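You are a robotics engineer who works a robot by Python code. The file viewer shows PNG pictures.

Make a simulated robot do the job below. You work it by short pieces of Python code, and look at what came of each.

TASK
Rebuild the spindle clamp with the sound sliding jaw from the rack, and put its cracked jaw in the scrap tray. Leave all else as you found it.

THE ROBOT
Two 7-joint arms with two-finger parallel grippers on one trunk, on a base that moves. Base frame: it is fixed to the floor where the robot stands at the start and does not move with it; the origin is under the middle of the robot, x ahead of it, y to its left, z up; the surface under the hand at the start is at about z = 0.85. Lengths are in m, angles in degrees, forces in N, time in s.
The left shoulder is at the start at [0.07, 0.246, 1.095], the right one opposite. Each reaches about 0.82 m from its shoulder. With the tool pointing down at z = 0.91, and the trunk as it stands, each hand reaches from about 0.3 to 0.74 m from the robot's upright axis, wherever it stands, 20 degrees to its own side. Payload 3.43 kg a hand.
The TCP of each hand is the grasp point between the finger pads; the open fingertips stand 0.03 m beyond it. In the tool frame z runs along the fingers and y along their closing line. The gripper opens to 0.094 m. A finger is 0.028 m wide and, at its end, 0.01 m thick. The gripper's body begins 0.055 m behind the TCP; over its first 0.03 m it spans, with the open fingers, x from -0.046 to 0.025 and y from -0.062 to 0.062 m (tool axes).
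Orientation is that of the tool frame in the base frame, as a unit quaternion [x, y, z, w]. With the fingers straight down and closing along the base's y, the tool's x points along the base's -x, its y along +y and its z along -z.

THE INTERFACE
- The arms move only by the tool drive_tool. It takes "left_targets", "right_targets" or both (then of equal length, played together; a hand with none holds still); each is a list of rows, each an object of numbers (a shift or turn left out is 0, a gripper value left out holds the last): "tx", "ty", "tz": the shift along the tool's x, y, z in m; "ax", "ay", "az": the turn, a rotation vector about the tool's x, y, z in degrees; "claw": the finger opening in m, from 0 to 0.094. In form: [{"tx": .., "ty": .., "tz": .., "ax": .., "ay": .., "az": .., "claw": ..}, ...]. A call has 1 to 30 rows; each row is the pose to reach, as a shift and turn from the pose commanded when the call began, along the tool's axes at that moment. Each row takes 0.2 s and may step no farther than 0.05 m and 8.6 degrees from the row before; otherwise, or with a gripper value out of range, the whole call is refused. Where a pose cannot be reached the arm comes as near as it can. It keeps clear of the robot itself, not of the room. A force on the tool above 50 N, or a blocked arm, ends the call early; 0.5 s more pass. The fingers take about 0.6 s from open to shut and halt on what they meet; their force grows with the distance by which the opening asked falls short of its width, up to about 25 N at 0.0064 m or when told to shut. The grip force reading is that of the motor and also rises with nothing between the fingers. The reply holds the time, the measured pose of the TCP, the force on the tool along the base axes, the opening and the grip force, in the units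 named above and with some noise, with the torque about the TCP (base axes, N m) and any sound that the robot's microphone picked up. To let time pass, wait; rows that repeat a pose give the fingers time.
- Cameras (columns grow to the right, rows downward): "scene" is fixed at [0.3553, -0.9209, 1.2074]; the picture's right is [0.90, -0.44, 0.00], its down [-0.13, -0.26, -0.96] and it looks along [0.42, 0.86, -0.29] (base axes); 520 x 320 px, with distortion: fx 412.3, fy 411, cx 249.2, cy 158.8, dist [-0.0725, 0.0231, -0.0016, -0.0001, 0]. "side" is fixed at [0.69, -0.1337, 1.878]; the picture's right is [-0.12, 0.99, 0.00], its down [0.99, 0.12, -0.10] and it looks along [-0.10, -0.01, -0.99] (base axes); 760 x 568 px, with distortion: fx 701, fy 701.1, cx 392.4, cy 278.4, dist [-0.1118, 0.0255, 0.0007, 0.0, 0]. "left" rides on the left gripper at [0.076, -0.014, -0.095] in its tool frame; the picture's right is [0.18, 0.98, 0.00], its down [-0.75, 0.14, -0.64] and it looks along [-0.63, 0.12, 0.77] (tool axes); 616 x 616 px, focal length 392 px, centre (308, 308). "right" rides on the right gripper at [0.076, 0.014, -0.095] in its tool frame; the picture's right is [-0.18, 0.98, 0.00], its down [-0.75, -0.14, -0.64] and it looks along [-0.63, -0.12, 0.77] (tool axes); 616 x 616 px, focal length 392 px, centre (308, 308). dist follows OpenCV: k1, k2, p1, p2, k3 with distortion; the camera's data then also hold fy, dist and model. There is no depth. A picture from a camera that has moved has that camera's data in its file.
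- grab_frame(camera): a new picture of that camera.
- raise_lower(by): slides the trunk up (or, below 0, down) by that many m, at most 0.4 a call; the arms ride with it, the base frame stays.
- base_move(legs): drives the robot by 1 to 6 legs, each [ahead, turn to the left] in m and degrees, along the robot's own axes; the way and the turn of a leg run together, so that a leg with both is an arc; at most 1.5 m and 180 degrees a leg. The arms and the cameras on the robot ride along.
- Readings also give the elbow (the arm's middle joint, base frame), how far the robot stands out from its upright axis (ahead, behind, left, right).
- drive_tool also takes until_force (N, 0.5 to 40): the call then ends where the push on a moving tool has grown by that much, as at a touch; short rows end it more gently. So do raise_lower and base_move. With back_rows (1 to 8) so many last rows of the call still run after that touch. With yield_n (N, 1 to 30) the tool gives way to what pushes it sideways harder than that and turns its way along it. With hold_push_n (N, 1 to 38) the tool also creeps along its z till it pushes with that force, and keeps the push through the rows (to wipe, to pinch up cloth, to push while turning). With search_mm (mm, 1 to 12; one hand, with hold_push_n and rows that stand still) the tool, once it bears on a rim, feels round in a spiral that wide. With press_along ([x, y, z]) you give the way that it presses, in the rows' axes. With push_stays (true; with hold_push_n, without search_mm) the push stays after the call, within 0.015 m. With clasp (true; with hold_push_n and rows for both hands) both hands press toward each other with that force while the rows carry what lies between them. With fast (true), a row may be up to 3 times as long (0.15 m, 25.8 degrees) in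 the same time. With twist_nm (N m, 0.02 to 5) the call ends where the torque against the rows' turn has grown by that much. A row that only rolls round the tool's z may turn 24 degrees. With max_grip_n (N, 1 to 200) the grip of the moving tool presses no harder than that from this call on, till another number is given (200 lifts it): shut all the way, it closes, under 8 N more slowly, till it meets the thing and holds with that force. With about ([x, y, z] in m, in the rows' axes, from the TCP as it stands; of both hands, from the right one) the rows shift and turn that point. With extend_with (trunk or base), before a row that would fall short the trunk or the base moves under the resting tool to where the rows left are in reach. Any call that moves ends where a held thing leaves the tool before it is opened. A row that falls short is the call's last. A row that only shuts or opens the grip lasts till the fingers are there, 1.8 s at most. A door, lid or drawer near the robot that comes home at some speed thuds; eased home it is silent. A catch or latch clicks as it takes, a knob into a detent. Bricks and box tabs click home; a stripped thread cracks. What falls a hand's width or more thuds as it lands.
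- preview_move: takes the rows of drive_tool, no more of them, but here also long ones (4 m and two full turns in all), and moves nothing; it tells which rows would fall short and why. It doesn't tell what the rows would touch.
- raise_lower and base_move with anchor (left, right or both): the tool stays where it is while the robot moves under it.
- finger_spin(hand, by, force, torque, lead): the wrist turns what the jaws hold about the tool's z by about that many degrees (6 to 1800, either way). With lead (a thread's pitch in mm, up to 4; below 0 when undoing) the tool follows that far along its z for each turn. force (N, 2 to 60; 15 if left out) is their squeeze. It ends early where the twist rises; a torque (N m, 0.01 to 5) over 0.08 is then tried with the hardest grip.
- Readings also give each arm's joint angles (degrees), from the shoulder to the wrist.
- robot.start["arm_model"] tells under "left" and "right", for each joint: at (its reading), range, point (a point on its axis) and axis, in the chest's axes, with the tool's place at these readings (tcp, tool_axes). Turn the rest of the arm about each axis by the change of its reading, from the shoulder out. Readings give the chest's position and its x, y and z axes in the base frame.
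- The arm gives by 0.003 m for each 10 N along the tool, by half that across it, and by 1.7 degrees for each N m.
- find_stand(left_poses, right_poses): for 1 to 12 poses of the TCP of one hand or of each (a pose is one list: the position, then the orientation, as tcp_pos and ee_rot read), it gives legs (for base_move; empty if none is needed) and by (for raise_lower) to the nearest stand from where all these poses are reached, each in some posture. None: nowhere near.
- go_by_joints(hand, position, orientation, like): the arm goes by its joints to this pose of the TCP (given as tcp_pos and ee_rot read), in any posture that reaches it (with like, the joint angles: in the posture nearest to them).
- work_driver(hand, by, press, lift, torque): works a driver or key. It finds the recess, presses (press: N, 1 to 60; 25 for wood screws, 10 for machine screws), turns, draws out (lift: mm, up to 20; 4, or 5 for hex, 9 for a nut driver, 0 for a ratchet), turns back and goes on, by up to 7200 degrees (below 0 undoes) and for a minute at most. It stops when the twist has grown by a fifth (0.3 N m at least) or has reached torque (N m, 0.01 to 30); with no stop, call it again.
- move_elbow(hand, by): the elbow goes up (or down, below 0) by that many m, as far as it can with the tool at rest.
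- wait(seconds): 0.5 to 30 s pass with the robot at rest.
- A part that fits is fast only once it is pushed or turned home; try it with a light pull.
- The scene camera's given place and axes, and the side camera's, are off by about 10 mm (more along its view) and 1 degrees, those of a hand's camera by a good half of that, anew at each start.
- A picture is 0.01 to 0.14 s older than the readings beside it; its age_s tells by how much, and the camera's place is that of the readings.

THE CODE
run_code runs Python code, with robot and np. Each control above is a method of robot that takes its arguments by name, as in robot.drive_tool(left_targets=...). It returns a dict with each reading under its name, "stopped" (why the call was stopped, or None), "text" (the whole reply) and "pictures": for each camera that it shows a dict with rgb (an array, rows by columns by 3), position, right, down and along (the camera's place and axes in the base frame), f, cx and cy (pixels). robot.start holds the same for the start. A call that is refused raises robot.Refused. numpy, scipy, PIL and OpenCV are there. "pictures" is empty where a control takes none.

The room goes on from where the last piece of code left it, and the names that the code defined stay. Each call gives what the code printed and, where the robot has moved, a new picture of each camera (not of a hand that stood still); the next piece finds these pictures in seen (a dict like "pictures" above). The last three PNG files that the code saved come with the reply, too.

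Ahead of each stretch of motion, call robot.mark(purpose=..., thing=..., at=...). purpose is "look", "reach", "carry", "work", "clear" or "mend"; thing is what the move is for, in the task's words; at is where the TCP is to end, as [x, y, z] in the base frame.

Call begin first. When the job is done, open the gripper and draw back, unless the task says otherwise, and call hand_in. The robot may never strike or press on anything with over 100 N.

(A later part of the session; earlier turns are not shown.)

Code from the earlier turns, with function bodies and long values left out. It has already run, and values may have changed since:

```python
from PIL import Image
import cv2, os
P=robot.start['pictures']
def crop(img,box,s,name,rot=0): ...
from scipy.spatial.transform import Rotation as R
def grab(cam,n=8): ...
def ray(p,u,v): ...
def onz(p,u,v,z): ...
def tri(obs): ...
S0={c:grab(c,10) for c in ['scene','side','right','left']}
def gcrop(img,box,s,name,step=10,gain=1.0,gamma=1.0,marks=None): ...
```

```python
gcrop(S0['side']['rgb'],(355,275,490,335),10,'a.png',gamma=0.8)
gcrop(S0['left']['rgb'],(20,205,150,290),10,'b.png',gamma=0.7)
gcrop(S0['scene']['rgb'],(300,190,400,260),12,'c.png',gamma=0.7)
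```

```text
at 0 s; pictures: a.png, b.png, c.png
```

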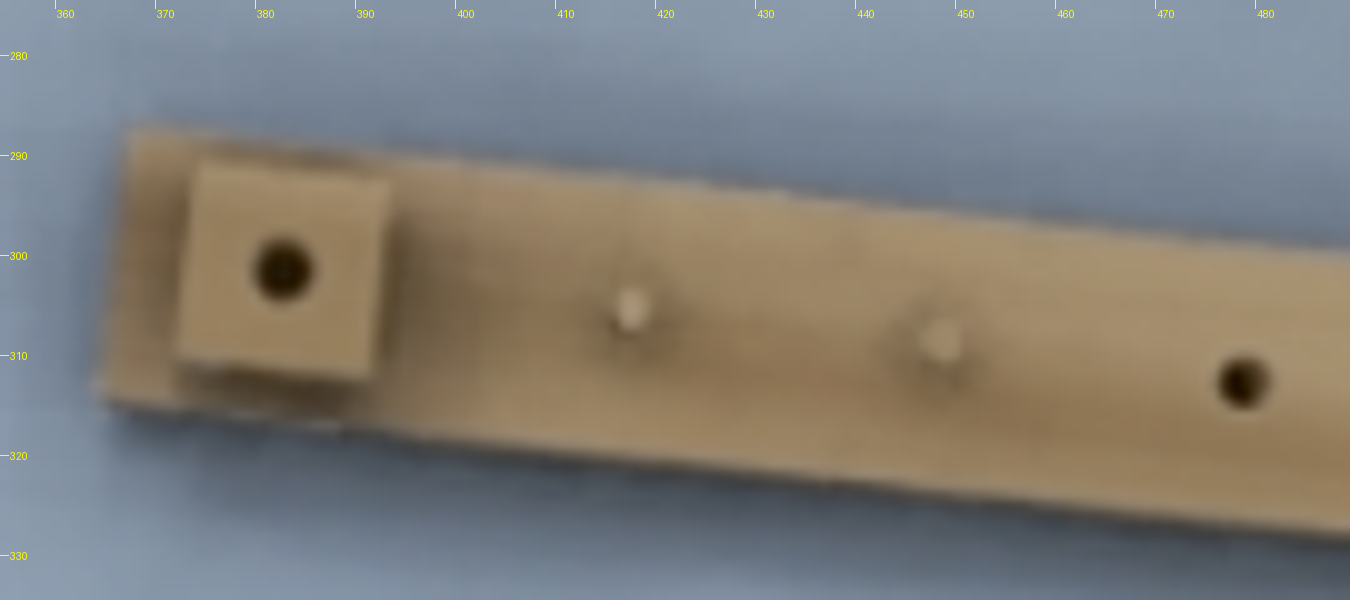

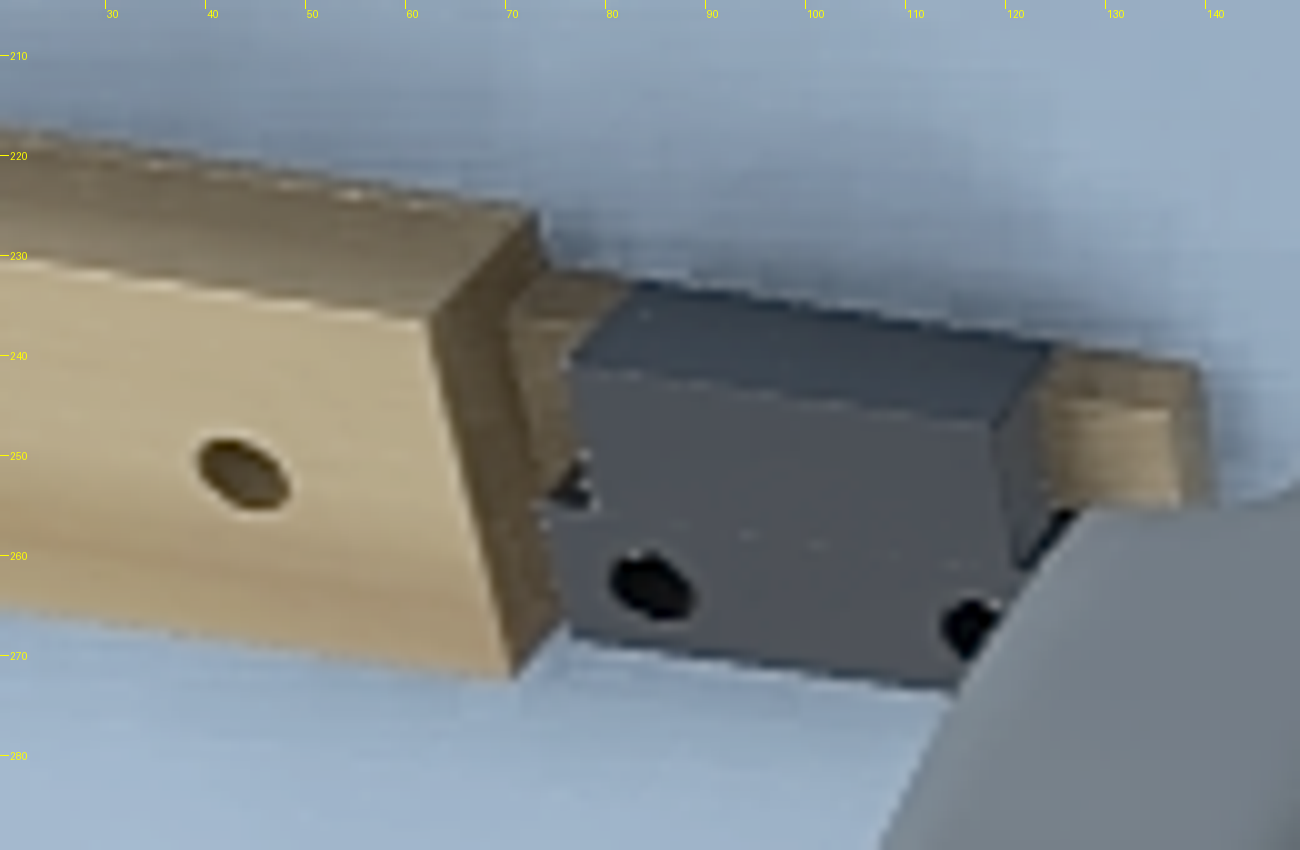

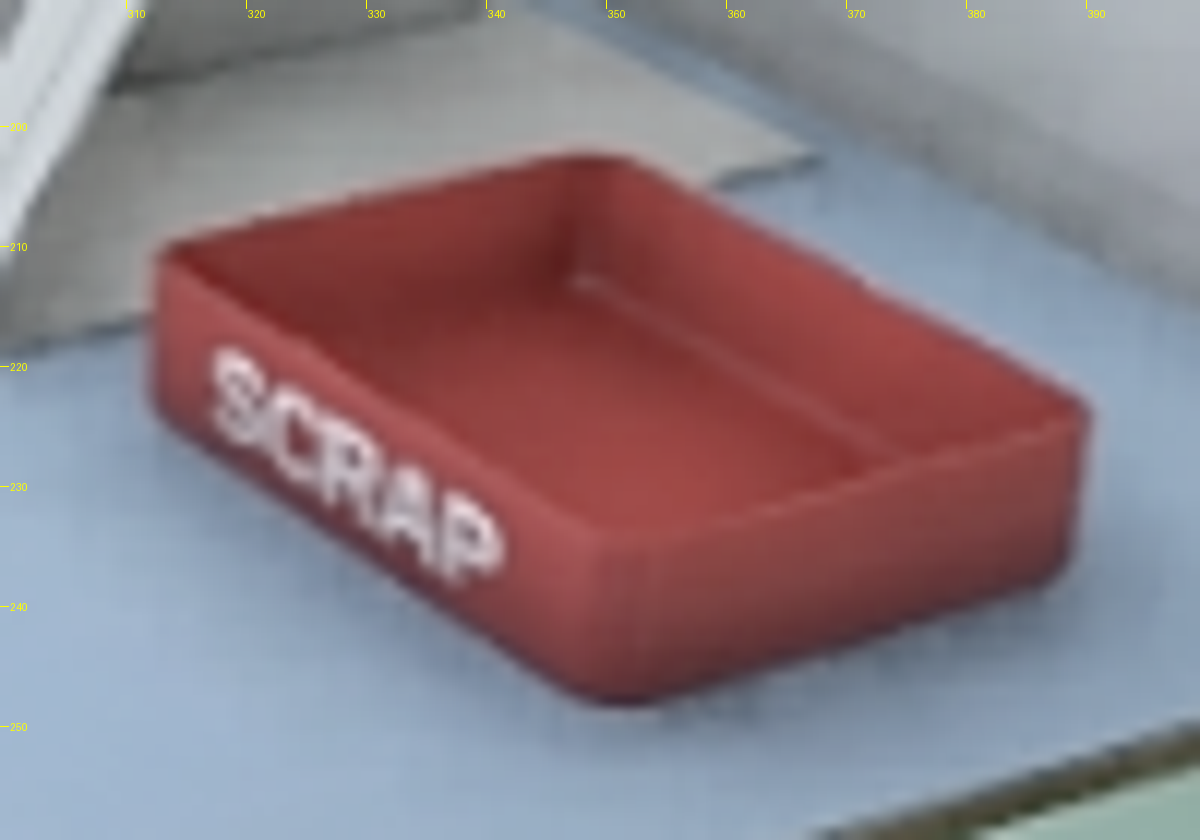

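```python
from scipy.optimize import least_squares
VIEWS={'S':('side',S0['side']),'C':('scene',S0['scene']),'R0':('right',S0['right']),'L0':('left',S0['left'])}
OBS={
'pl_nr':{'S':(397.0,182.8),'R0':(270.3,286),'C':(112.5,215.5)},
'pl_nl':{'S':(462.3,188.8),'R0':(400.8,267.3),'C':(106.5,197)},
'pl_fr':{'S':(391.8,229.3),'R0':(289.8,348.5),'C':(148.3,209.5)},
'pl_fl':{'S':(458,236),'R0':(402.5,335.3),'C':(138,192.5)},
'bolt_r':{'S':(385.2,208.7),'R0':(268,322.3),'C':(135.2,216.3)},
'bolt_l':{'S':(467.7,217.8),'R0':(416.6,303.3)},
'jaw_fr':{'S':(418.3,181.6),'R0':(314,387)},
'jaw_fl':{'S':(445.7,184.6),'R0':(374.5,380.3),'C':(113,162.5)},
'knob':{'S':(432.5,192.3),'C':(124.2,139.5)},
'blk_h':{'S':(382.8,301.4),'C':(198.2,187)},
'rk_h1':{'S':(478.8,312.7),'C':(180,176)},
'rk_h2':{'S':(509.6,316),'C':(174.5,170.8),'L0':(43.8,251.8)},
'rk_nl':{'S':(524.6,303.8),'L0':(62.3,236.7),'C':(165.3,169.3)},
'rk_fl':{'S':(522.3,331),'L0':(70.7,272.3),'C':(180,167.5)},
'sp_hr':{'S':(533.2,322.8),'L0':(84.6,263)},
'sp_hl':{'S':(553.6,324.8),'L0':(117,267.3)},
'sp_fr':{'S':(531,306.2),'L0':(76.5,240.5)},
'sp_fl':{'S':(557.2,309),'L0':(118.5,246.8),'C':(161.3,163.7)},
}
CAMS=['side','scene','right','left']
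CORR={c:np.zeros(6) for c in CAMS}
def cam_pose(cam,p,corr=None):
    c=CORR[cam] if corr is None else corr
    Rm=np.array([p['right'],p['down'],p['along']]).T
    U,_,Vt=np.linalg.svd(Rm);Rm=U@Vt
    return np.array(p['position'])+Rm@c[:3], Rm@R.from_rotvec(c[3:]).as_matrix()
def proj(cam,p,X,corr=None):
    o,Rm=cam_pose(cam,p,corr); q=(np.atleast_2d(X)-o)@Rm
    x=q[:,0]/q[:,2];y=q[:,1]/q[:,2]
    if 'dist' in p:
        k1,k2,p1,p2,k3=p['dist'];r2=x*x+y*y;g=1+k1*r2+k2*r2*r2
        x,y=x*g+2*p1*x*y+p2*(r2+2*x*x),y*g+p1*(r2+2*y*y)+2*p2*x*y
    return np.c_[p['f']*x+p['cx'],p.get('fy',p['f'])*y+p['cy']]
def fixp(cam,p):
    o,Rm=cam_pose(cam,p);q=dict(p);q.update(position=o,right=Rm[:,0],down=Rm[:,1],along=Rm[:,2]);return q
def ba(extra=None,verbose=True):
    names=list(OBS)
    X0=np.array([tri([(VIEWS[v][1],*uv) for v,uv in OBS[n].items()])[0] for n in names])
    def f(x):
        cs={c:x[6*i:6*i+6] for i,c in enumerate(CAMS)};X=x[24:].reshape(-1,3);res=[]
        for n,Xn in zip(names,X):
            for v,uv in OBS[n].items():
                c,p=VIEWS[v];res+=list((proj(c,p,Xn,cs[c])[0]-uv)/0.5)
        for c in CAMS:
            k=1 if c in('side','scene') else .55
            res+=list(cs[c][:3]/(k*np.array([.006,.006,.009])))+list(cs[c][3:]/(k*np.radians(.6)))
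        if extra: res+=list(extra(dict(zip(names,X)),cs))
        return np.array(res)
    s=least_squares(f,np.r_[np.zeros(24),X0.ravel()],x_scale=0.01)
    for i,c in enumerate(CAMS): CORR[c]=s.x[6*i:6*i+6]
    sd=np.sqrt(np.diag(np.linalg.inv(s.jac.T@s.jac)))
    PT=dict(zip(names,s.x[24:].reshape(-1,3)))
    if verbose:
        print('cost',s.cost)
        for c in CAMS: print(c,CORR[c][:3]*1000,np.degrees(CORR[c][3:]))
        for i,n in enumerate(names): print(n,PT[n],sd[24+3*i:27+3*i]*1000)
    return PT
def ex(PT,cs):
    z=[PT[n][2] for n in('pl_nr','pl_nl','pl_fr','pl_fl')]
    z2=[PT[n][2] for n in('rk_h1','rk_h2','rk_nl','rk_fl')]
    z3=[PT[n][2] for n in('sp_hr','sp_hl','sp_fr','sp_fl')]
    return np.r_[np.diff(z),np.diff(z2),np.diff(z3),PT['jaw_fr'][2]-PT['jaw_fl'][2],PT['bolt_r'][2]-PT['bolt_l'][2]]/0.0002
PT=ba(ex)
sd_=fixp('side',S0['side']);sc_=fixp('scene',S0['scene'])
for n,uv in dict(t1=(167,399),t2=(250,405),t3=(244,476),t4=(161,470)).items(): print(n,onz(sd_,*uv,0.88))
for n,uv in dict(b1=(269,396),b2=(555,417),e1=(192,97),e2=(680,148)).items(): print(n,onz(sd_,*uv,0.85))
print(tri([(sd_,218,547),(sc_,365,85)]))
```

```text
cost 15.441344414150555
side [ 1.3335  0.0663 -0.2298] [-0.0019  0.523   1.1037]
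scene [ 3.3779 -0.9841 -5.2711] [-0.708   0.1176 -0.6948]
right [ 3.1362 -0.4399  2.516 ] [-0.1196  0.0377 -0.3363]
left [-2.0987 -1.1313 -3.9665] [ 0.1683 -0.15    0.0192]
pl_nr [ 0.443  -0.1445  0.8578] [2.9875 2.7738 3.8476]
pl_nl [ 0.4431 -0.0456  0.8578] [3.0341 2.6975 3.849 ]
pl_fr [ 0.5136 -0.1443  0.8578] [3.1354 2.8374 3.8478]
pl_fl [ 0.5138 -0.0461  0.8578] [3.1978 2.7597 3.853 ]
bolt_r [ 0.4836 -0.1571  0.853 ] [3.062  2.8415 3.8685]
bolt_l [ 0.4843 -0.0333  0.853 ] [3.1424 2.7495 3.8729]
jaw_fr [ 0.4602 -0.1141  0.9458] [2.9303 2.6226 3.4347]
jaw_fl [ 0.4604 -0.077   0.9458] [2.942  2.5922 3.4352]
knob [ 0.4847 -0.0956  0.9971] [2.9012 2.6148 3.5329]
blk_h [ 0.6232 -0.1457  0.8898] [3.355  2.8968 3.8296]
rk_h1 [ 0.624  -0.0065  0.8689] [3.52   2.8205 4.1399]
rk_h2 [0.6242 0.0384 0.8689] [3.5649 2.8865 4.1394]
rk_nl [0.6044 0.0587 0.8689] [3.4758 2.8396 4.1425]
rk_fl [0.644  0.0586 0.8689] [3.6843 2.8649 4.1463]
sp_hr [0.6307 0.0734 0.8681] [3.6637 2.875  4.2496]
sp_hl [0.6303 0.1032 0.868 ] [3.6826 2.8482 4.2495]
sp_fr [0.6069 0.0697 0.868 ] [3.5266 2.8668 4.2503]
sp_fl [0.6067 0.1072 0.868 ] [3.5536 2.8229 4.2551]
t1 [ 0.7936 -0.4371  0.88  ]
t2 [ 0.7886 -0.3175  0.88  ]
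t3 [ 0.8884 -0.3146  0.88  ]
t4 [ 0.8941 -0.4337  0.88  ]
b1 [ 0.7756 -0.2968  0.85  ]
b2 [0.7634 0.1217 0.85  ]
e1 [ 0.3388 -0.4713  0.85  ]
e2 [0.3381 0.2847 0.85  ]
(array([ 0.9227, -0.293 ,  1.1106]), [0.001, 0.001])
at 0 s; pictures: none, as the robot has not moved
```

```python
gcrop(np.ascontiguousarray(S0['side']['rgb'][::-1,::-1]),(760-565,568-490,760-325,568-400),6,'a.png',gamma=0.7,step=1000)
gcrop(np.ascontiguousarray(S0['side']['rgb'][::-1,::-1]),(760-480,568-480,760-325,568-400),9,'b.png',gamma=0.6,step=1000)
gcrop(S0['left']['rgb'],(0,330,110,560),5,'c.png',gamma=0.7,step=1000)
def Q(yaw=0,tilt=0,tdir=0):
    # tool down; yaw about base z; tilt: fingertips lean toward base direction tdir
    r=R.from_euler('z',yaw,degrees=True)*R.from_quat([0,1,0,0])
    ax=np.array([np.sin(np.radians(tdir)),-np.cos(np.radians(tdir)),0])
    return R.from_rotvec(ax*np.radians(tilt))*r
def pose(p,r): return [float(x) for x in list(p)+list(r.as_quat())]
for yaw in (90,-90,0):
    r=robot.find_stand(right_poses=[pose((0.476,-0.095,0.96),Q(yaw)),pose((0.476,-0.095,1.06),Q(yaw)),pose((0.62,0.088,0.885),Q(yaw)),pose((0.83,-0.38,0.89),Q(yaw))])
    print(yaw,r['text'])
    r=robot.find_stand(right_poses=[pose((0.476,-0.095,0.96),Q(yaw)),pose((0.476,-0.095,1.06),Q(yaw)),pose((0.62,0.088,0.885),Q(yaw))])
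    print(yaw,r['text'])
    r=robot.find_stand(left_poses=[pose((0.476,-0.095,0.96),Q(yaw)),pose((0.476,-0.095,1.06),Q(yaw)),pose((0.62,0.088,0.885),Q(yaw))])
    print('L',yaw,r['text'])
```

```text
90 legs: [[0.0, -45.0], [0.2121, 0.0], [0.0, 75.0]]
by: 0.0
90 legs: [[0.0, 45.0], [0.1061, 0.0], [0.0, -30.0]]
by: 0.0
L 90 legs: [[0.0, -45.0], [0.1061, 0.0], [0.0, 45.0]]
by: 0.0
-90 legs: [[0.0, -45.0], [0.2121, 0.0], [0.0, 75.0]]
by: 0.0
-90 legs: [[0.0, 45.0], [0.1061, 0.0], [0.0, -30.0]]
by: 0.0
L -90 legs: [[0.0, -45.0], [0.1061, 0.0], [0.0, 45.0]]
by: 0.0
0 legs: [[0.0, -45.0], [0.2121, 0.0], [0.0, 75.0]]
by: 0.0
0 legs: [[0.0, 45.0], [0.1061, 0.0], [0.0, -30.0]]
by: 0.0
L 0 legs: [[0.0, -45.0], [0.1061, 0.0], [0.0, 45.0]]
by: 0.0
at 0 s; pictures: scene, side, a.png, b.png, c.png
```

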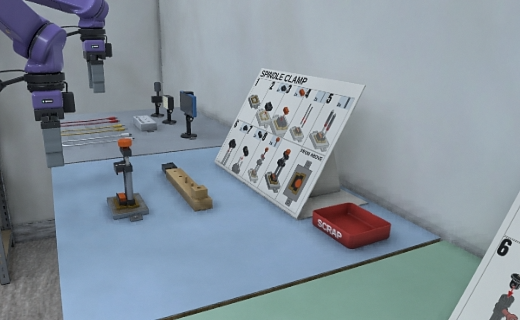

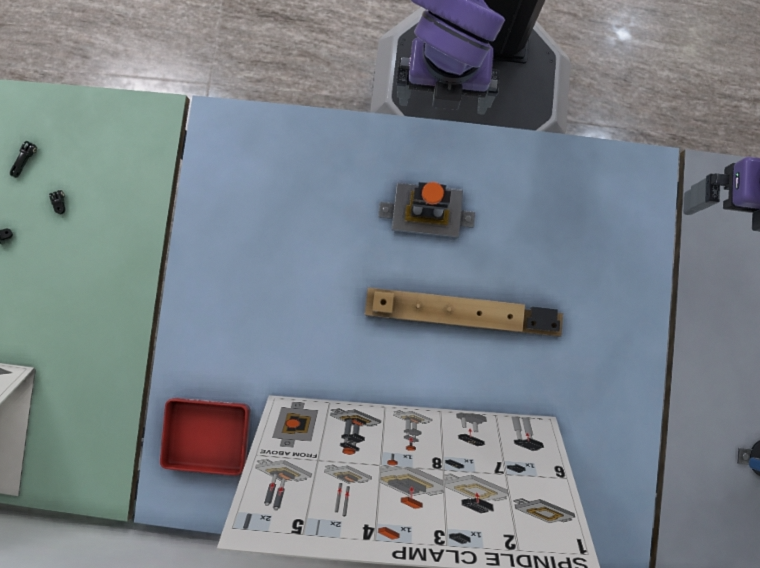

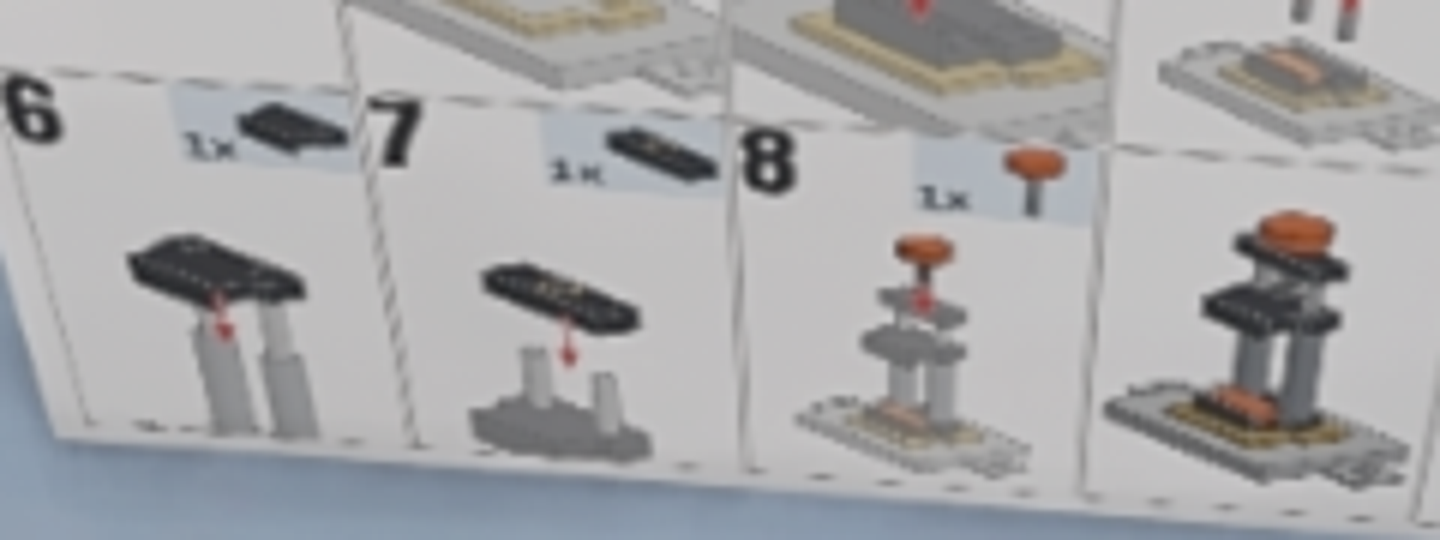

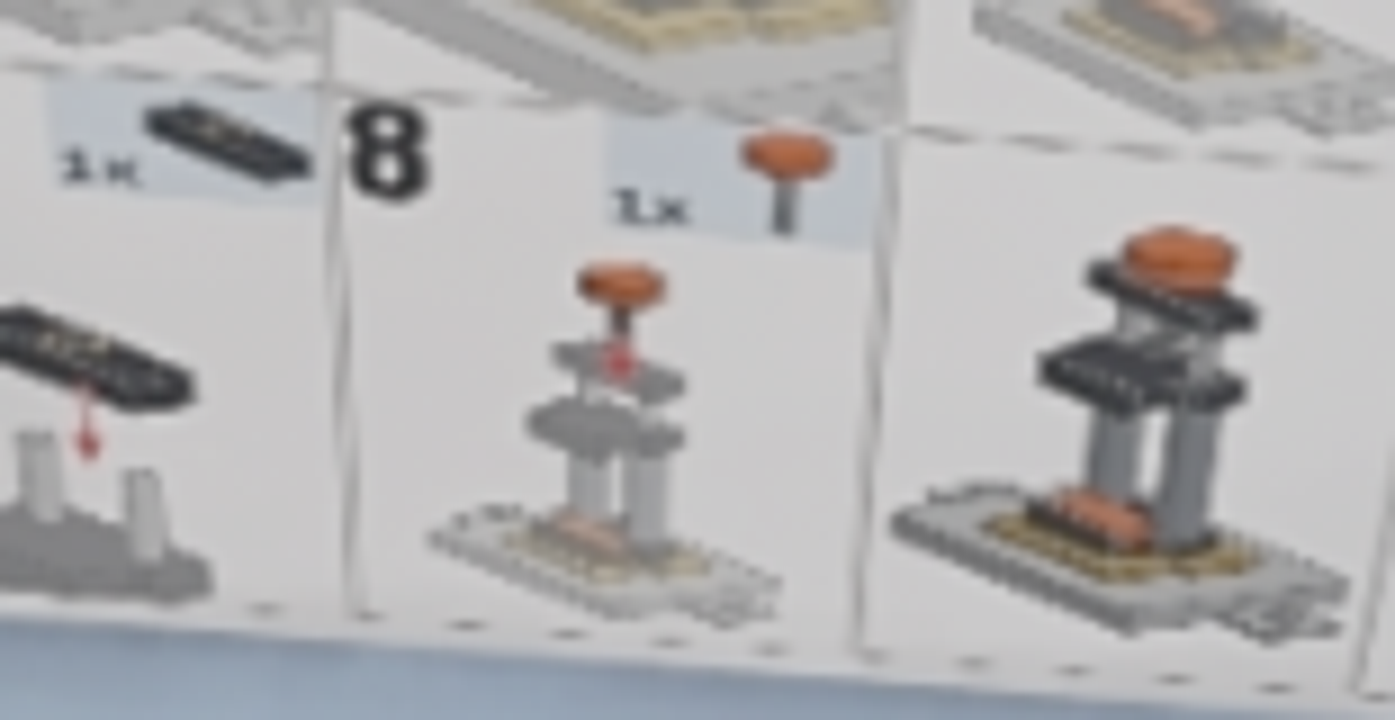

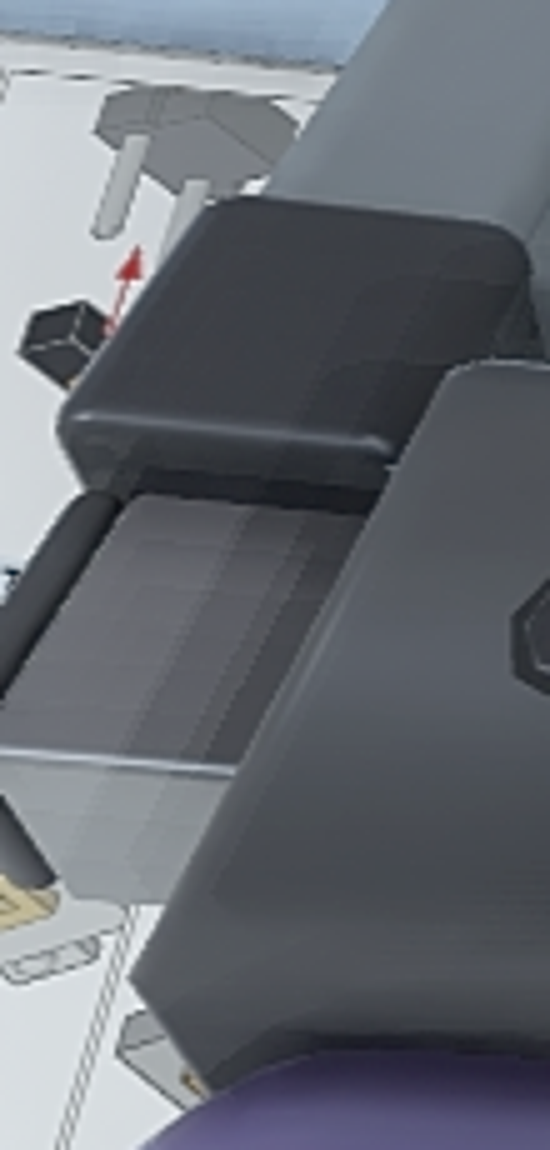

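```python
AM=robot.start['arm_model']
def fk(hand,q,full=False):
    m=AM[hand];Rr=np.eye(3);t=np.zeros(3);pts=[]
    for i in range(7):
        a=np.array(m['axis'][i]);a/=np.linalg.norm(a);p=np.array(m['point'][i])
        pts.append(Rr@p+t)
        Ri=R.from_rotvec(a*np.radians(q[i]-m['at'][i])).as_matrix()
        t=t+Rr@(p-Ri@p);Rr=Rr@Ri
    out=Rr@np.array(m['tcp'])+t, Rr@np.array(m['tool_axes']).T
    return (*out,pts) if full else out
def ik(hand,p,r,q0,base=(0,0,0),cz=1.094):
    Rb=R.from_euler('z',base[2],degrees=True);pc=Rb.inv().apply(np.array(p)-[base[0],base[1],cz]);Rc=(Rb.inv()*r).as_matrix()
    lo,hi=np.array(AM[hand]['range']).T
    def f(q):
        a,b=fk(hand,q);return np.r_[(a-pc)*1000,R.from_matrix(b@Rc.T).as_rotvec()*300,(q-q0)*0.003]
    s=least_squares(f,np.clip(q0,lo+.1,hi-.1),bounds=(lo,hi))
    return s.x,np.linalg.norm(s.fun[:3]),np.degrees(np.linalg.norm(s.fun[3:6])/300)
qR=np.array(AM['right']['at']);qL=np.array(AM['left']['at'])
for base in [(0.12,0,0),(0.14,-0.02,-12),(0.16,-0.03,-15),(0.16,0,0),(0.18,-0.04,0)]:
    print(base)
    for nm,h,p,r in [('jaw','right',(0.476,-0.095,0.96),Q(90)),('jawup','right',(0.476,-0.095,1.03),Q(90)),('spare','right',(0.622,0.088,0.885),Q(90)),('tray','right',(0.838,-0.38,0.885),Q(90)),('tray10','right',(0.835,-0.38,0.885),Q(90,10,-10)),('bridge','left',(0.484,-0.095,0.99),Q(0)),('bridgeup','left',(0.484,-0.095,1.06),Q(0))]:
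        q,e,ea=ik(h,p,r,qR if h=='right' else qL,base);print('  ',nm,q.round(0),round(e,1),round(ea,1))
```

```text
(0.12, 0, 0)
   jaw [146.  29.  48. 128. -33. -70.  -0.] 0.0 0.0
   jawup [152.  32.  53. 124. -20. -83.  -0.] 0.0 0.0
   spare [117. -11.  50.  70. -23. -75. -10.] 0.0 0.0
   tray [ 94.  13.  10.  11.  18. -96. -72.] 25.1 3.0
   tray10 [ 95.  17.  37.  16. -15. -86. -72.] 0.0 0.0
   bridge [159. -17.  48.  97.  12. -66.  72.] 0.0 0.0
   bridgeup [163. -13.  50.  92.  18. -79.  75.] 0.0 0.0
(0.14, -0.02, -12)
   jaw [139.  14.  59. 119. -30. -70.  -3.] 0.0 0.0
   jawup [145.  17.  64. 115. -18. -82.  -3.] 0.0 0.0
   spare [  89.  -23.   88.   50.  -56. -107.    5.] 0.0 0.0
   tray [ 94.  -1.  25.  11.   3. -94. -68.] 44.5 5.3
   tray10 [ 93.  -1.  24.  11.  -0. -84. -72.] 19.1 2.2
   bridge [167.  -6.  42. 115.  10. -60.  74.] 0.0 0.0
   bridgeup [170.   0.  45. 110.  13. -74.  81.] 0.0 0.0
(0.16, -0.03, -15)
   jaw [139.  11.  63. 119. -29. -70.  -2.] 0.0 0.0
   jawup [145.  14.  67. 115. -18. -81.  -2.] 0.0 0.0
   spare [  87.  -23.   90.   57.  -59. -107.    9.] 11.2 1.4
   tray [ 94.  -5.  19.  11.   9. -94. -68.] 38.7 4.7
   tray10 [ 94.  -5.  18.  11.   6. -85. -72.] 13.3 1.6
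   bridge [170.  -1.  43. 122.   8. -58.  78.] 0.0 0.0
   bridgeup [170.   9.  48. 117.   6. -74.  90.] 0.0 0.0
(0.16, 0, 0)
   jaw [150.  31.  50. 135. -33. -69.   4.] 0.0 0.0
   jawup [156.  34.  55. 131. -19. -82.   4.] 0.0 0.0
   spare [121.  -9.  52.  80. -26. -70.  -5.] 0.0 0.0
   tray [ 98.  21.  40.  24. -14. -96. -66.] 0.0 0.0
   tray10 [110.  31.  37.  52. -32. -73. -63.] 0.0 0.0
   bridge [164. -16.  53. 104.  13. -64.  74.] 0.0 0.0
   bridgeup [168. -12.  53.  99.  19. -77.  77.] 0.0 0.0
(0.18, -0.04, 0)
   jaw [148.  23.  56. 134. -31. -66.   9.] 0.0 0.0
   jawup [154.  28.  61. 130. -17. -79.   8.] 0.0 0.0
   spare [121. -16.  53.  76. -23. -71.  -2.] 0.0 0.0
   tray [108.  26.  40.  47. -23. -87. -58.] 0.0 0.0
   tray10 [115.  32.  36.  64. -37. -69. -55.] 0.0 0.0
   bridge [168.  -9.  53. 114.  11. -60.  72.] 0.0 0.0
   bridgeup [170.  -3.  55. 109.  13. -74.  79.] 0.0 0.0
at 0 s; pictures: none, as the robot has not moved
```

```python
print(S0['right']['r'])
from scipy.spatial.transform import Slerp
from scipy.interpolate import CubicSpline, PchipInterpolator
CMD={'left':(np.array([0.4695,0.2618,1.0860]),Q(0)),'right':(np.array([0.343,-0.0997,1.006]),Q(0))}
LAST=robot.start
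def meas(h,r=None):
    r=r or LAST;return np.array(r[h+'_tcp_pos']),R.from_quat(r[h+'_ee_rot'])
def ease(n):
    t=np.arange(1,n+1)/n;return 0.5*(t*t*(3-2*t))+0.5*(0.5-0.5*np.cos(np.pi*t))
def plan(h,wps,n,claw=None,lin=False):
    # wps: list of (pos,rot); smooth path from the commanded pose
    p0,r0=CMD[h];ps=np.array([p0]+[np.array(w[0],float) for w in wps]);rs=[r0]+[w[1] for w in wps]
    d=[max(np.linalg.norm(ps[i+1]-ps[i]),(rs[i].inv()*rs[i+1]).magnitude()*0.33,1e-5) for i in range(len(wps))]
    s=np.r_[0,np.cumsum(d)]/sum(d);u=np.arange(1,n+1)/n if lin else np.clip(ease(n),0,1)
    Pp=PchipInterpolator(s,ps)(u);rv=PchipInterpolator(s,np.array([(r0.inv()*r).as_rotvec() for r in rs]))(u)
    rows=[]
    for i in range(n):
        t=r0.inv().apply(Pp[i]-p0);a=np.degrees(rv[i])
        row=dict(tx=t[0],ty=t[1],tz=t[2],ax=a[0],ay=a[1],az=a[2])
        if claw is not None: row['claw']=claw(u[i]) if callable(claw) else claw
        rows.append({k:float(v) for k,v in row.items()})
    return rows
def steps(rows):
    T=np.array([[0]*6]+[[r[k] for k in('tx','ty','tz','ax','ay','az')] for r in rows]);D=np.diff(T,axis=0)
    return np.linalg.norm(D[:,:3],axis=1).max().round(4),np.linalg.norm(D[:,3:],axis=1).max().round(2)
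def run(left=None,right=None,show=True,**kw):
    global LAST
    a={}
    if left:a['left_targets']=left
    if right:a['right_targets']=right
    r=robot.drive_tool(**a,**kw);LAST=r
    for h,rows in(('left',left),('right',right)):
        if rows:
            p0,r0=CMD[h];w=rows[-1]
            if r['stopped']: CMD[h]=meas(h,r)
            else: CMD[h]=(p0+r0.apply([w.get(k,0) for k in('tx','ty','tz')]),r0*R.from_rotvec([w.get(k,0) for k in('ax','ay','az')],degrees=True))
    if show: print(r['text'])
    return r
rr=plan('right',[((0.326,-0.27,1.07),Q(90))],17)
ll=plan('left',[((0.285,0.0,1.07),Q(0))],17)
print(steps(rr),steps(ll))
print(robot.preview_move(left_targets=ll,right_targets=rr)['text'])
```

```text
{'stopped': None, 'text': 'taken', 'taken': ''}
(np.float64(0.0165), np.float64(8.12)) (np.float64(0.0289), np.float64(0.0))
every row is in reach
at 0 s; pictures: scene, side
```

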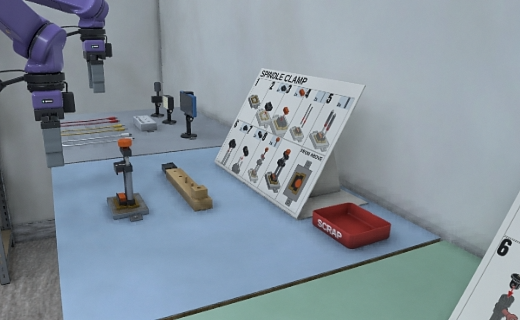

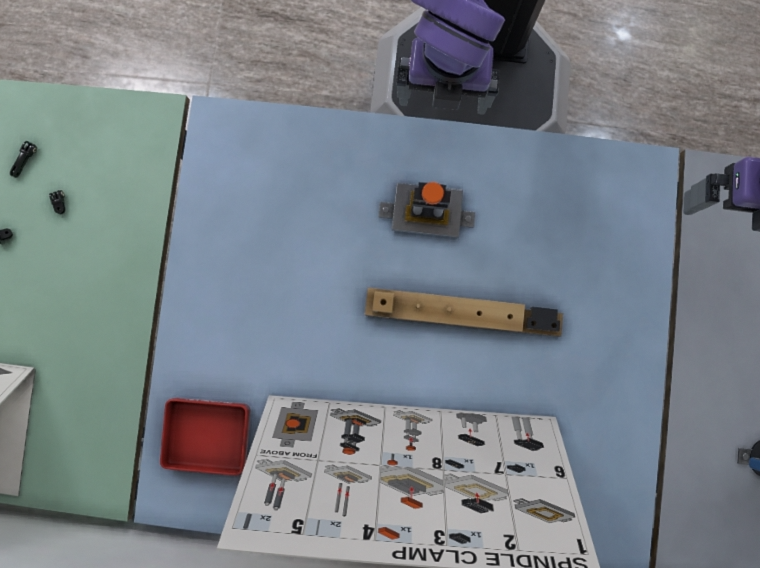

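```python
rr=plan('right',[((0.326,-0.27,1.095),Q(90))],17)
ll=plan('left',[((0.275,-0.05,1.06),Q(0))],17)
pv=robot.preview_move(left_targets=ll,right_targets=rr)['text'];print(pv)
if pv.startswith('every'):
    robot.mark(purpose='reach',thing='bridge of the spindle clamp',at=[0.425,-0.05,1.06])
    r=run(ll,rr)
    V1={c:grab(c,6) for c in CAMS};r1=r
```

```text
every row is in reach
t: 4.0
left_tcp_pos: [0.2736, -0.0506, 1.0599]
left_ee_rot: [0.0, 1.0, 0.0, 0.0]
left_wrist_force: [-0.4, 0.1, 0.2]
left_moment: [-0.02, -0.02, -0.02]
left_grip_width: 0.0939
left_grasp_force: 0.0
left_joint angles: [153.7, 8.7, 70.9, 113.9, -7.1, -80.5, 103.8]
left_elbow: [0.208, 0.2613, 1.3497]
right_tcp_pos: [0.3266, -0.2724, 1.0943]
right_ee_rot: [-0.706, 0.709, 0.001, -0.001]
right_wrist_force: [-0.1, 0.0, -0.5]
right_moment: [0.0, -0.02, -0.03]
right_grip_width: 0.094
right_grasp_force: 0.1
right_joint angles: [153.7, 75.0, 61.2, 129.9, -6.8, -134.1, 15.5]
right_elbow: [0.1276, -0.5159, 1.1784]
left joints allow a turn about the tool's z of: [360.0, -80.0]
right joints allow a turn about the tool's z of: [160.0, -220.0]
trunk travel left (down, up): [-0.675, 0.165]
robot x, y, heading: [0.0012, 0.0003, 0.2]
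stands out: [0.389, 0.272, 0.331, 0.591]
chest position: [-0.0011, 0.0001, 1.0941]
chest axes: [[1.0, 0.0, -0.0001], [0.0, 1.0, 0.0002], [0.0001, -0.0002, 1.0]]
at 4 s; pictures: scene, right, left, side
```

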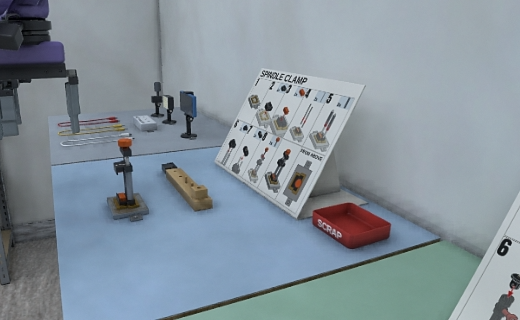

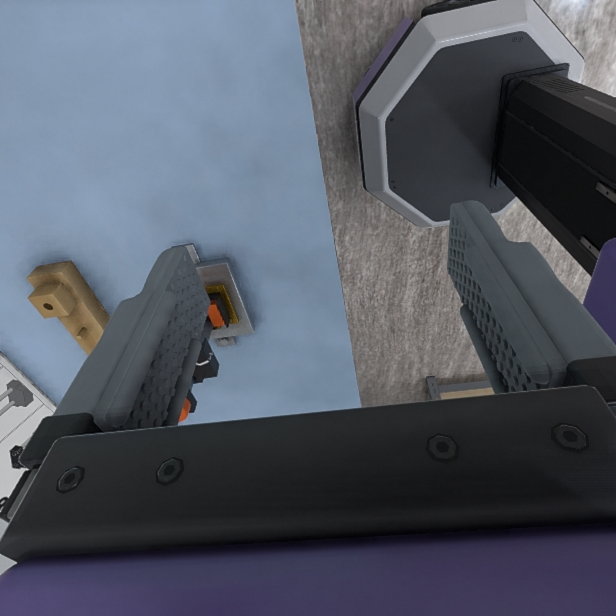

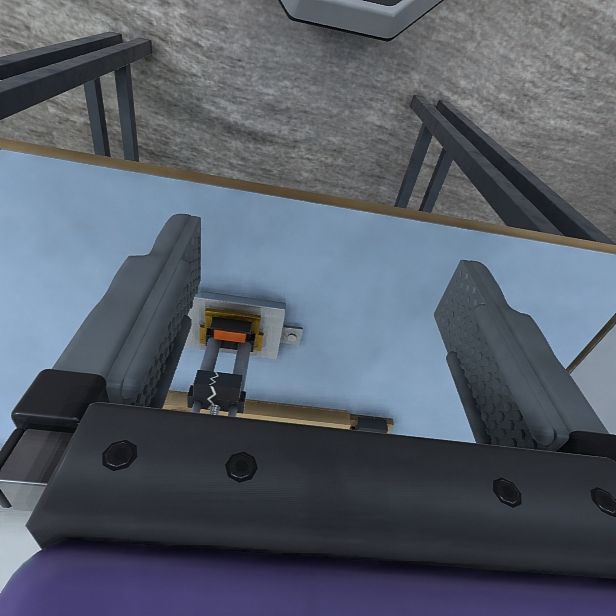

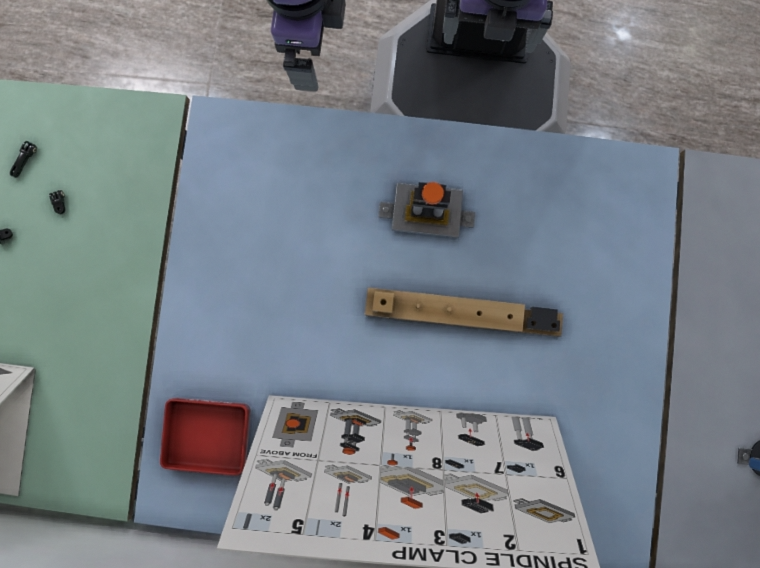

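```python
robot.mark(purpose='reach',thing='spindle clamp',at=[0.425,-0.05,1.06])
r=robot.base_move(legs=[[0.15,0]]);LAST=r;print(r['text'])
for h in CMD: CMD[h]=meas(h)
V2={c:grab(c,6) for c in CAMS};r2=r
gcrop(V1['left']['rgb'],(170,280,320,430),7,'a.png',gamma=0.7)
```

```text
t: 6.1
left_tcp_pos: [0.4206, -0.0522, 1.0598]
left_ee_rot: [0.004, 1.0, -0.001, 0.001]
left_wrist_force: [0.0, 0.1, -0.4]
left_moment: [0.03, -0.02, -0.01]
left_grip_width: 0.0939
left_grasp_force: 0.1
left_joint angles: [153.7, 8.8, 70.9, 113.9, -7.1, -80.5, 103.7]
left_elbow: [0.3576, 0.2612, 1.3513]
right_tcp_pos: [0.473, -0.2732, 1.0937]
right_ee_rot: [0.707, -0.707, 0.0, 0.001]
right_wrist_force: [-0.1, -0.5, -0.4]
right_moment: [-0.01, -0.03, 0.03]
right_grip_width: 0.094
right_grasp_force: 0.0
right_joint angles: [153.6, 75.0, 61.4, 130.0, -7.0, -134.0, 15.0]
right_elbow: [0.2753, -0.5205, 1.1764]
trunk travel left (down, up): [-0.675, 0.165]
robot x, y, heading: [0.1505, -0.0029, -0.3]
stands out: [0.388, 0.272, 0.332, 0.591]
chest position: [0.1472, -0.0015, 1.0968]
chest axes: [[1.0, -0.0056, 0.0007], [0.0056, 1.0, 0.0001], [-0.0007, -0.0001, 1.0]]
at 6 s; pictures: scene, right, left, side, a.png
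```

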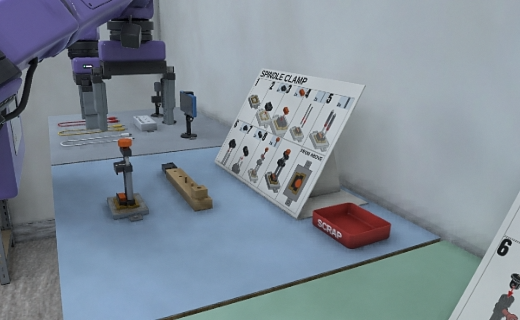

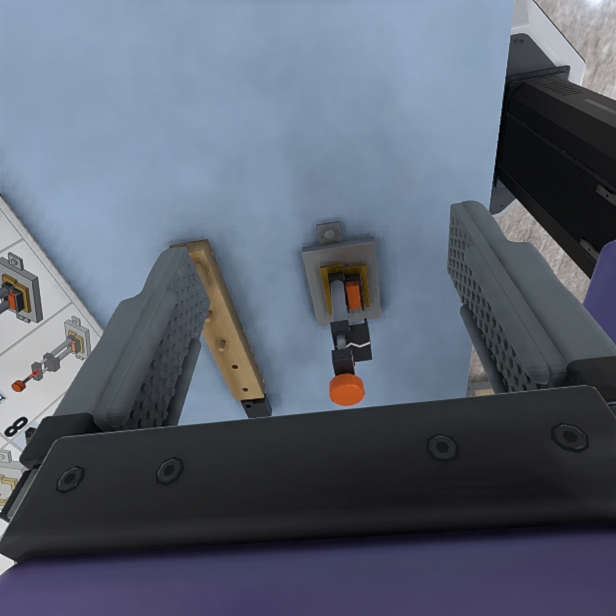

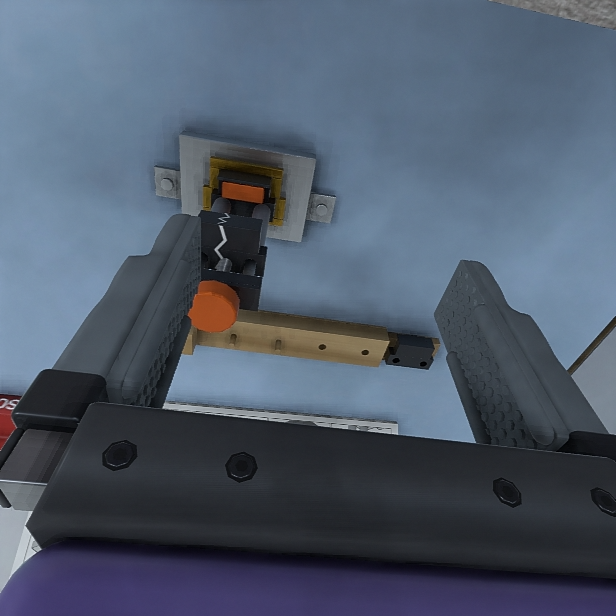

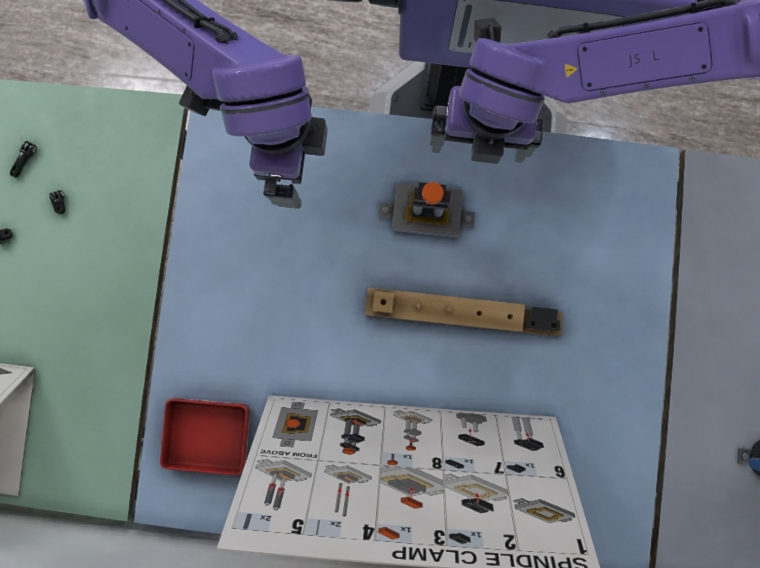

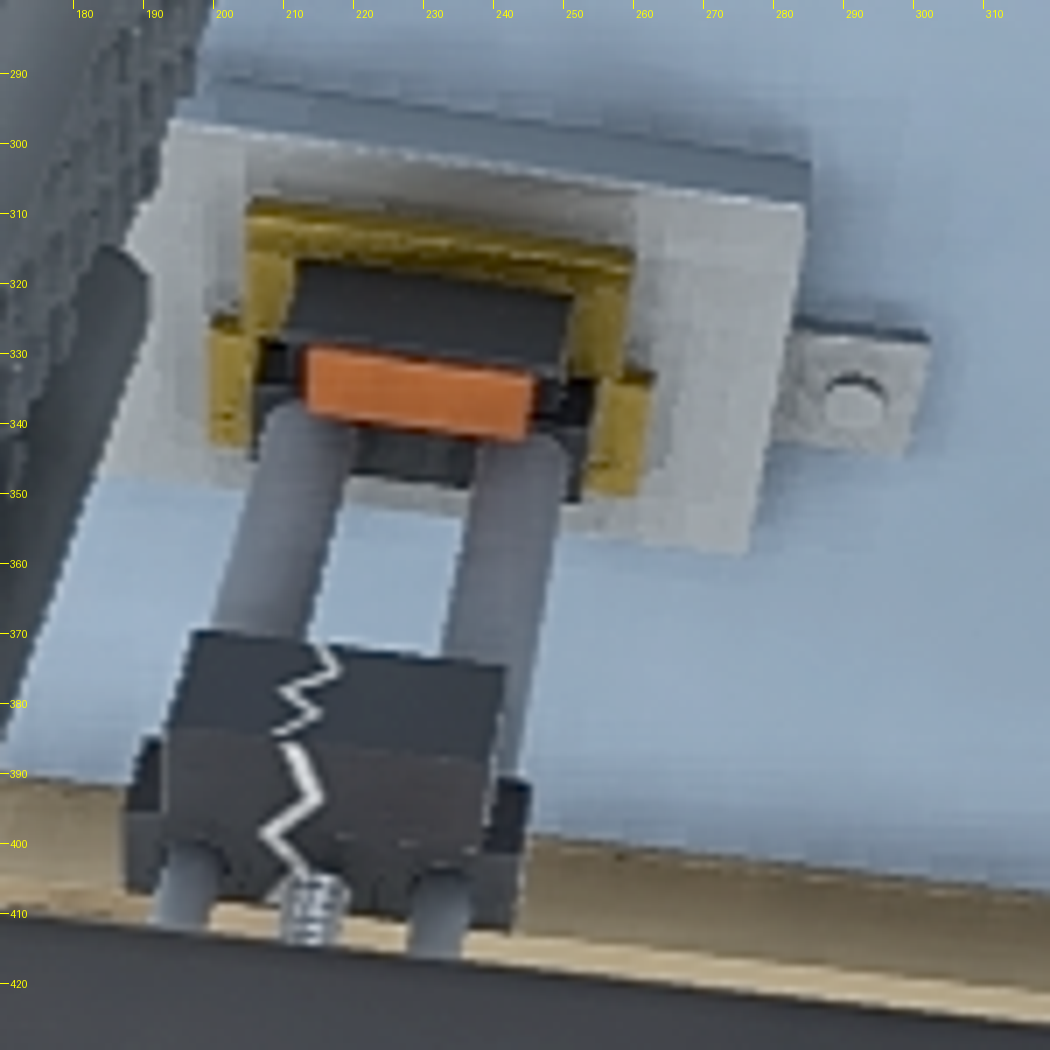

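```python
gcrop(V2['left']['rgb'],(180,195,285,340),9,'a.png',gamma=0.6)
gcrop(V2['right']['rgb'],(295,215,395,415),7,'b.png',gamma=0.6)
gcrop(V2['left']['rgb'],(145,120,345,255),7,'c.png',gamma=0.7)
for h in('left','right'):
    for V,rr_ in((V1,r1),(V2,r2)):
        p,q=meas(h,rr_);print(h,V[h]['position'],q.inv().apply(V[h]['position']-p),q.inv().apply(V[h]['along']))
```

```text
left [ 0.1963 -0.0643  1.1543] [ 0.0773 -0.0137 -0.0944] [-0.6311  0.1191  0.7665]
left [ 0.3448 -0.0655  1.1542] [ 0.0755 -0.0141 -0.0945] [-0.6312  0.1216  0.766 ]
right [ 0.3132 -0.3477  1.1893] [ 0.0754  0.0133 -0.095 ] [-0.6309 -0.1159  0.7672]
right [ 0.459  -0.3487  1.1899] [ 0.0756  0.0141 -0.0961] [-0.6335 -0.1196  0.7644]
at 6 s; pictures: a.png, b.png, c.png
```

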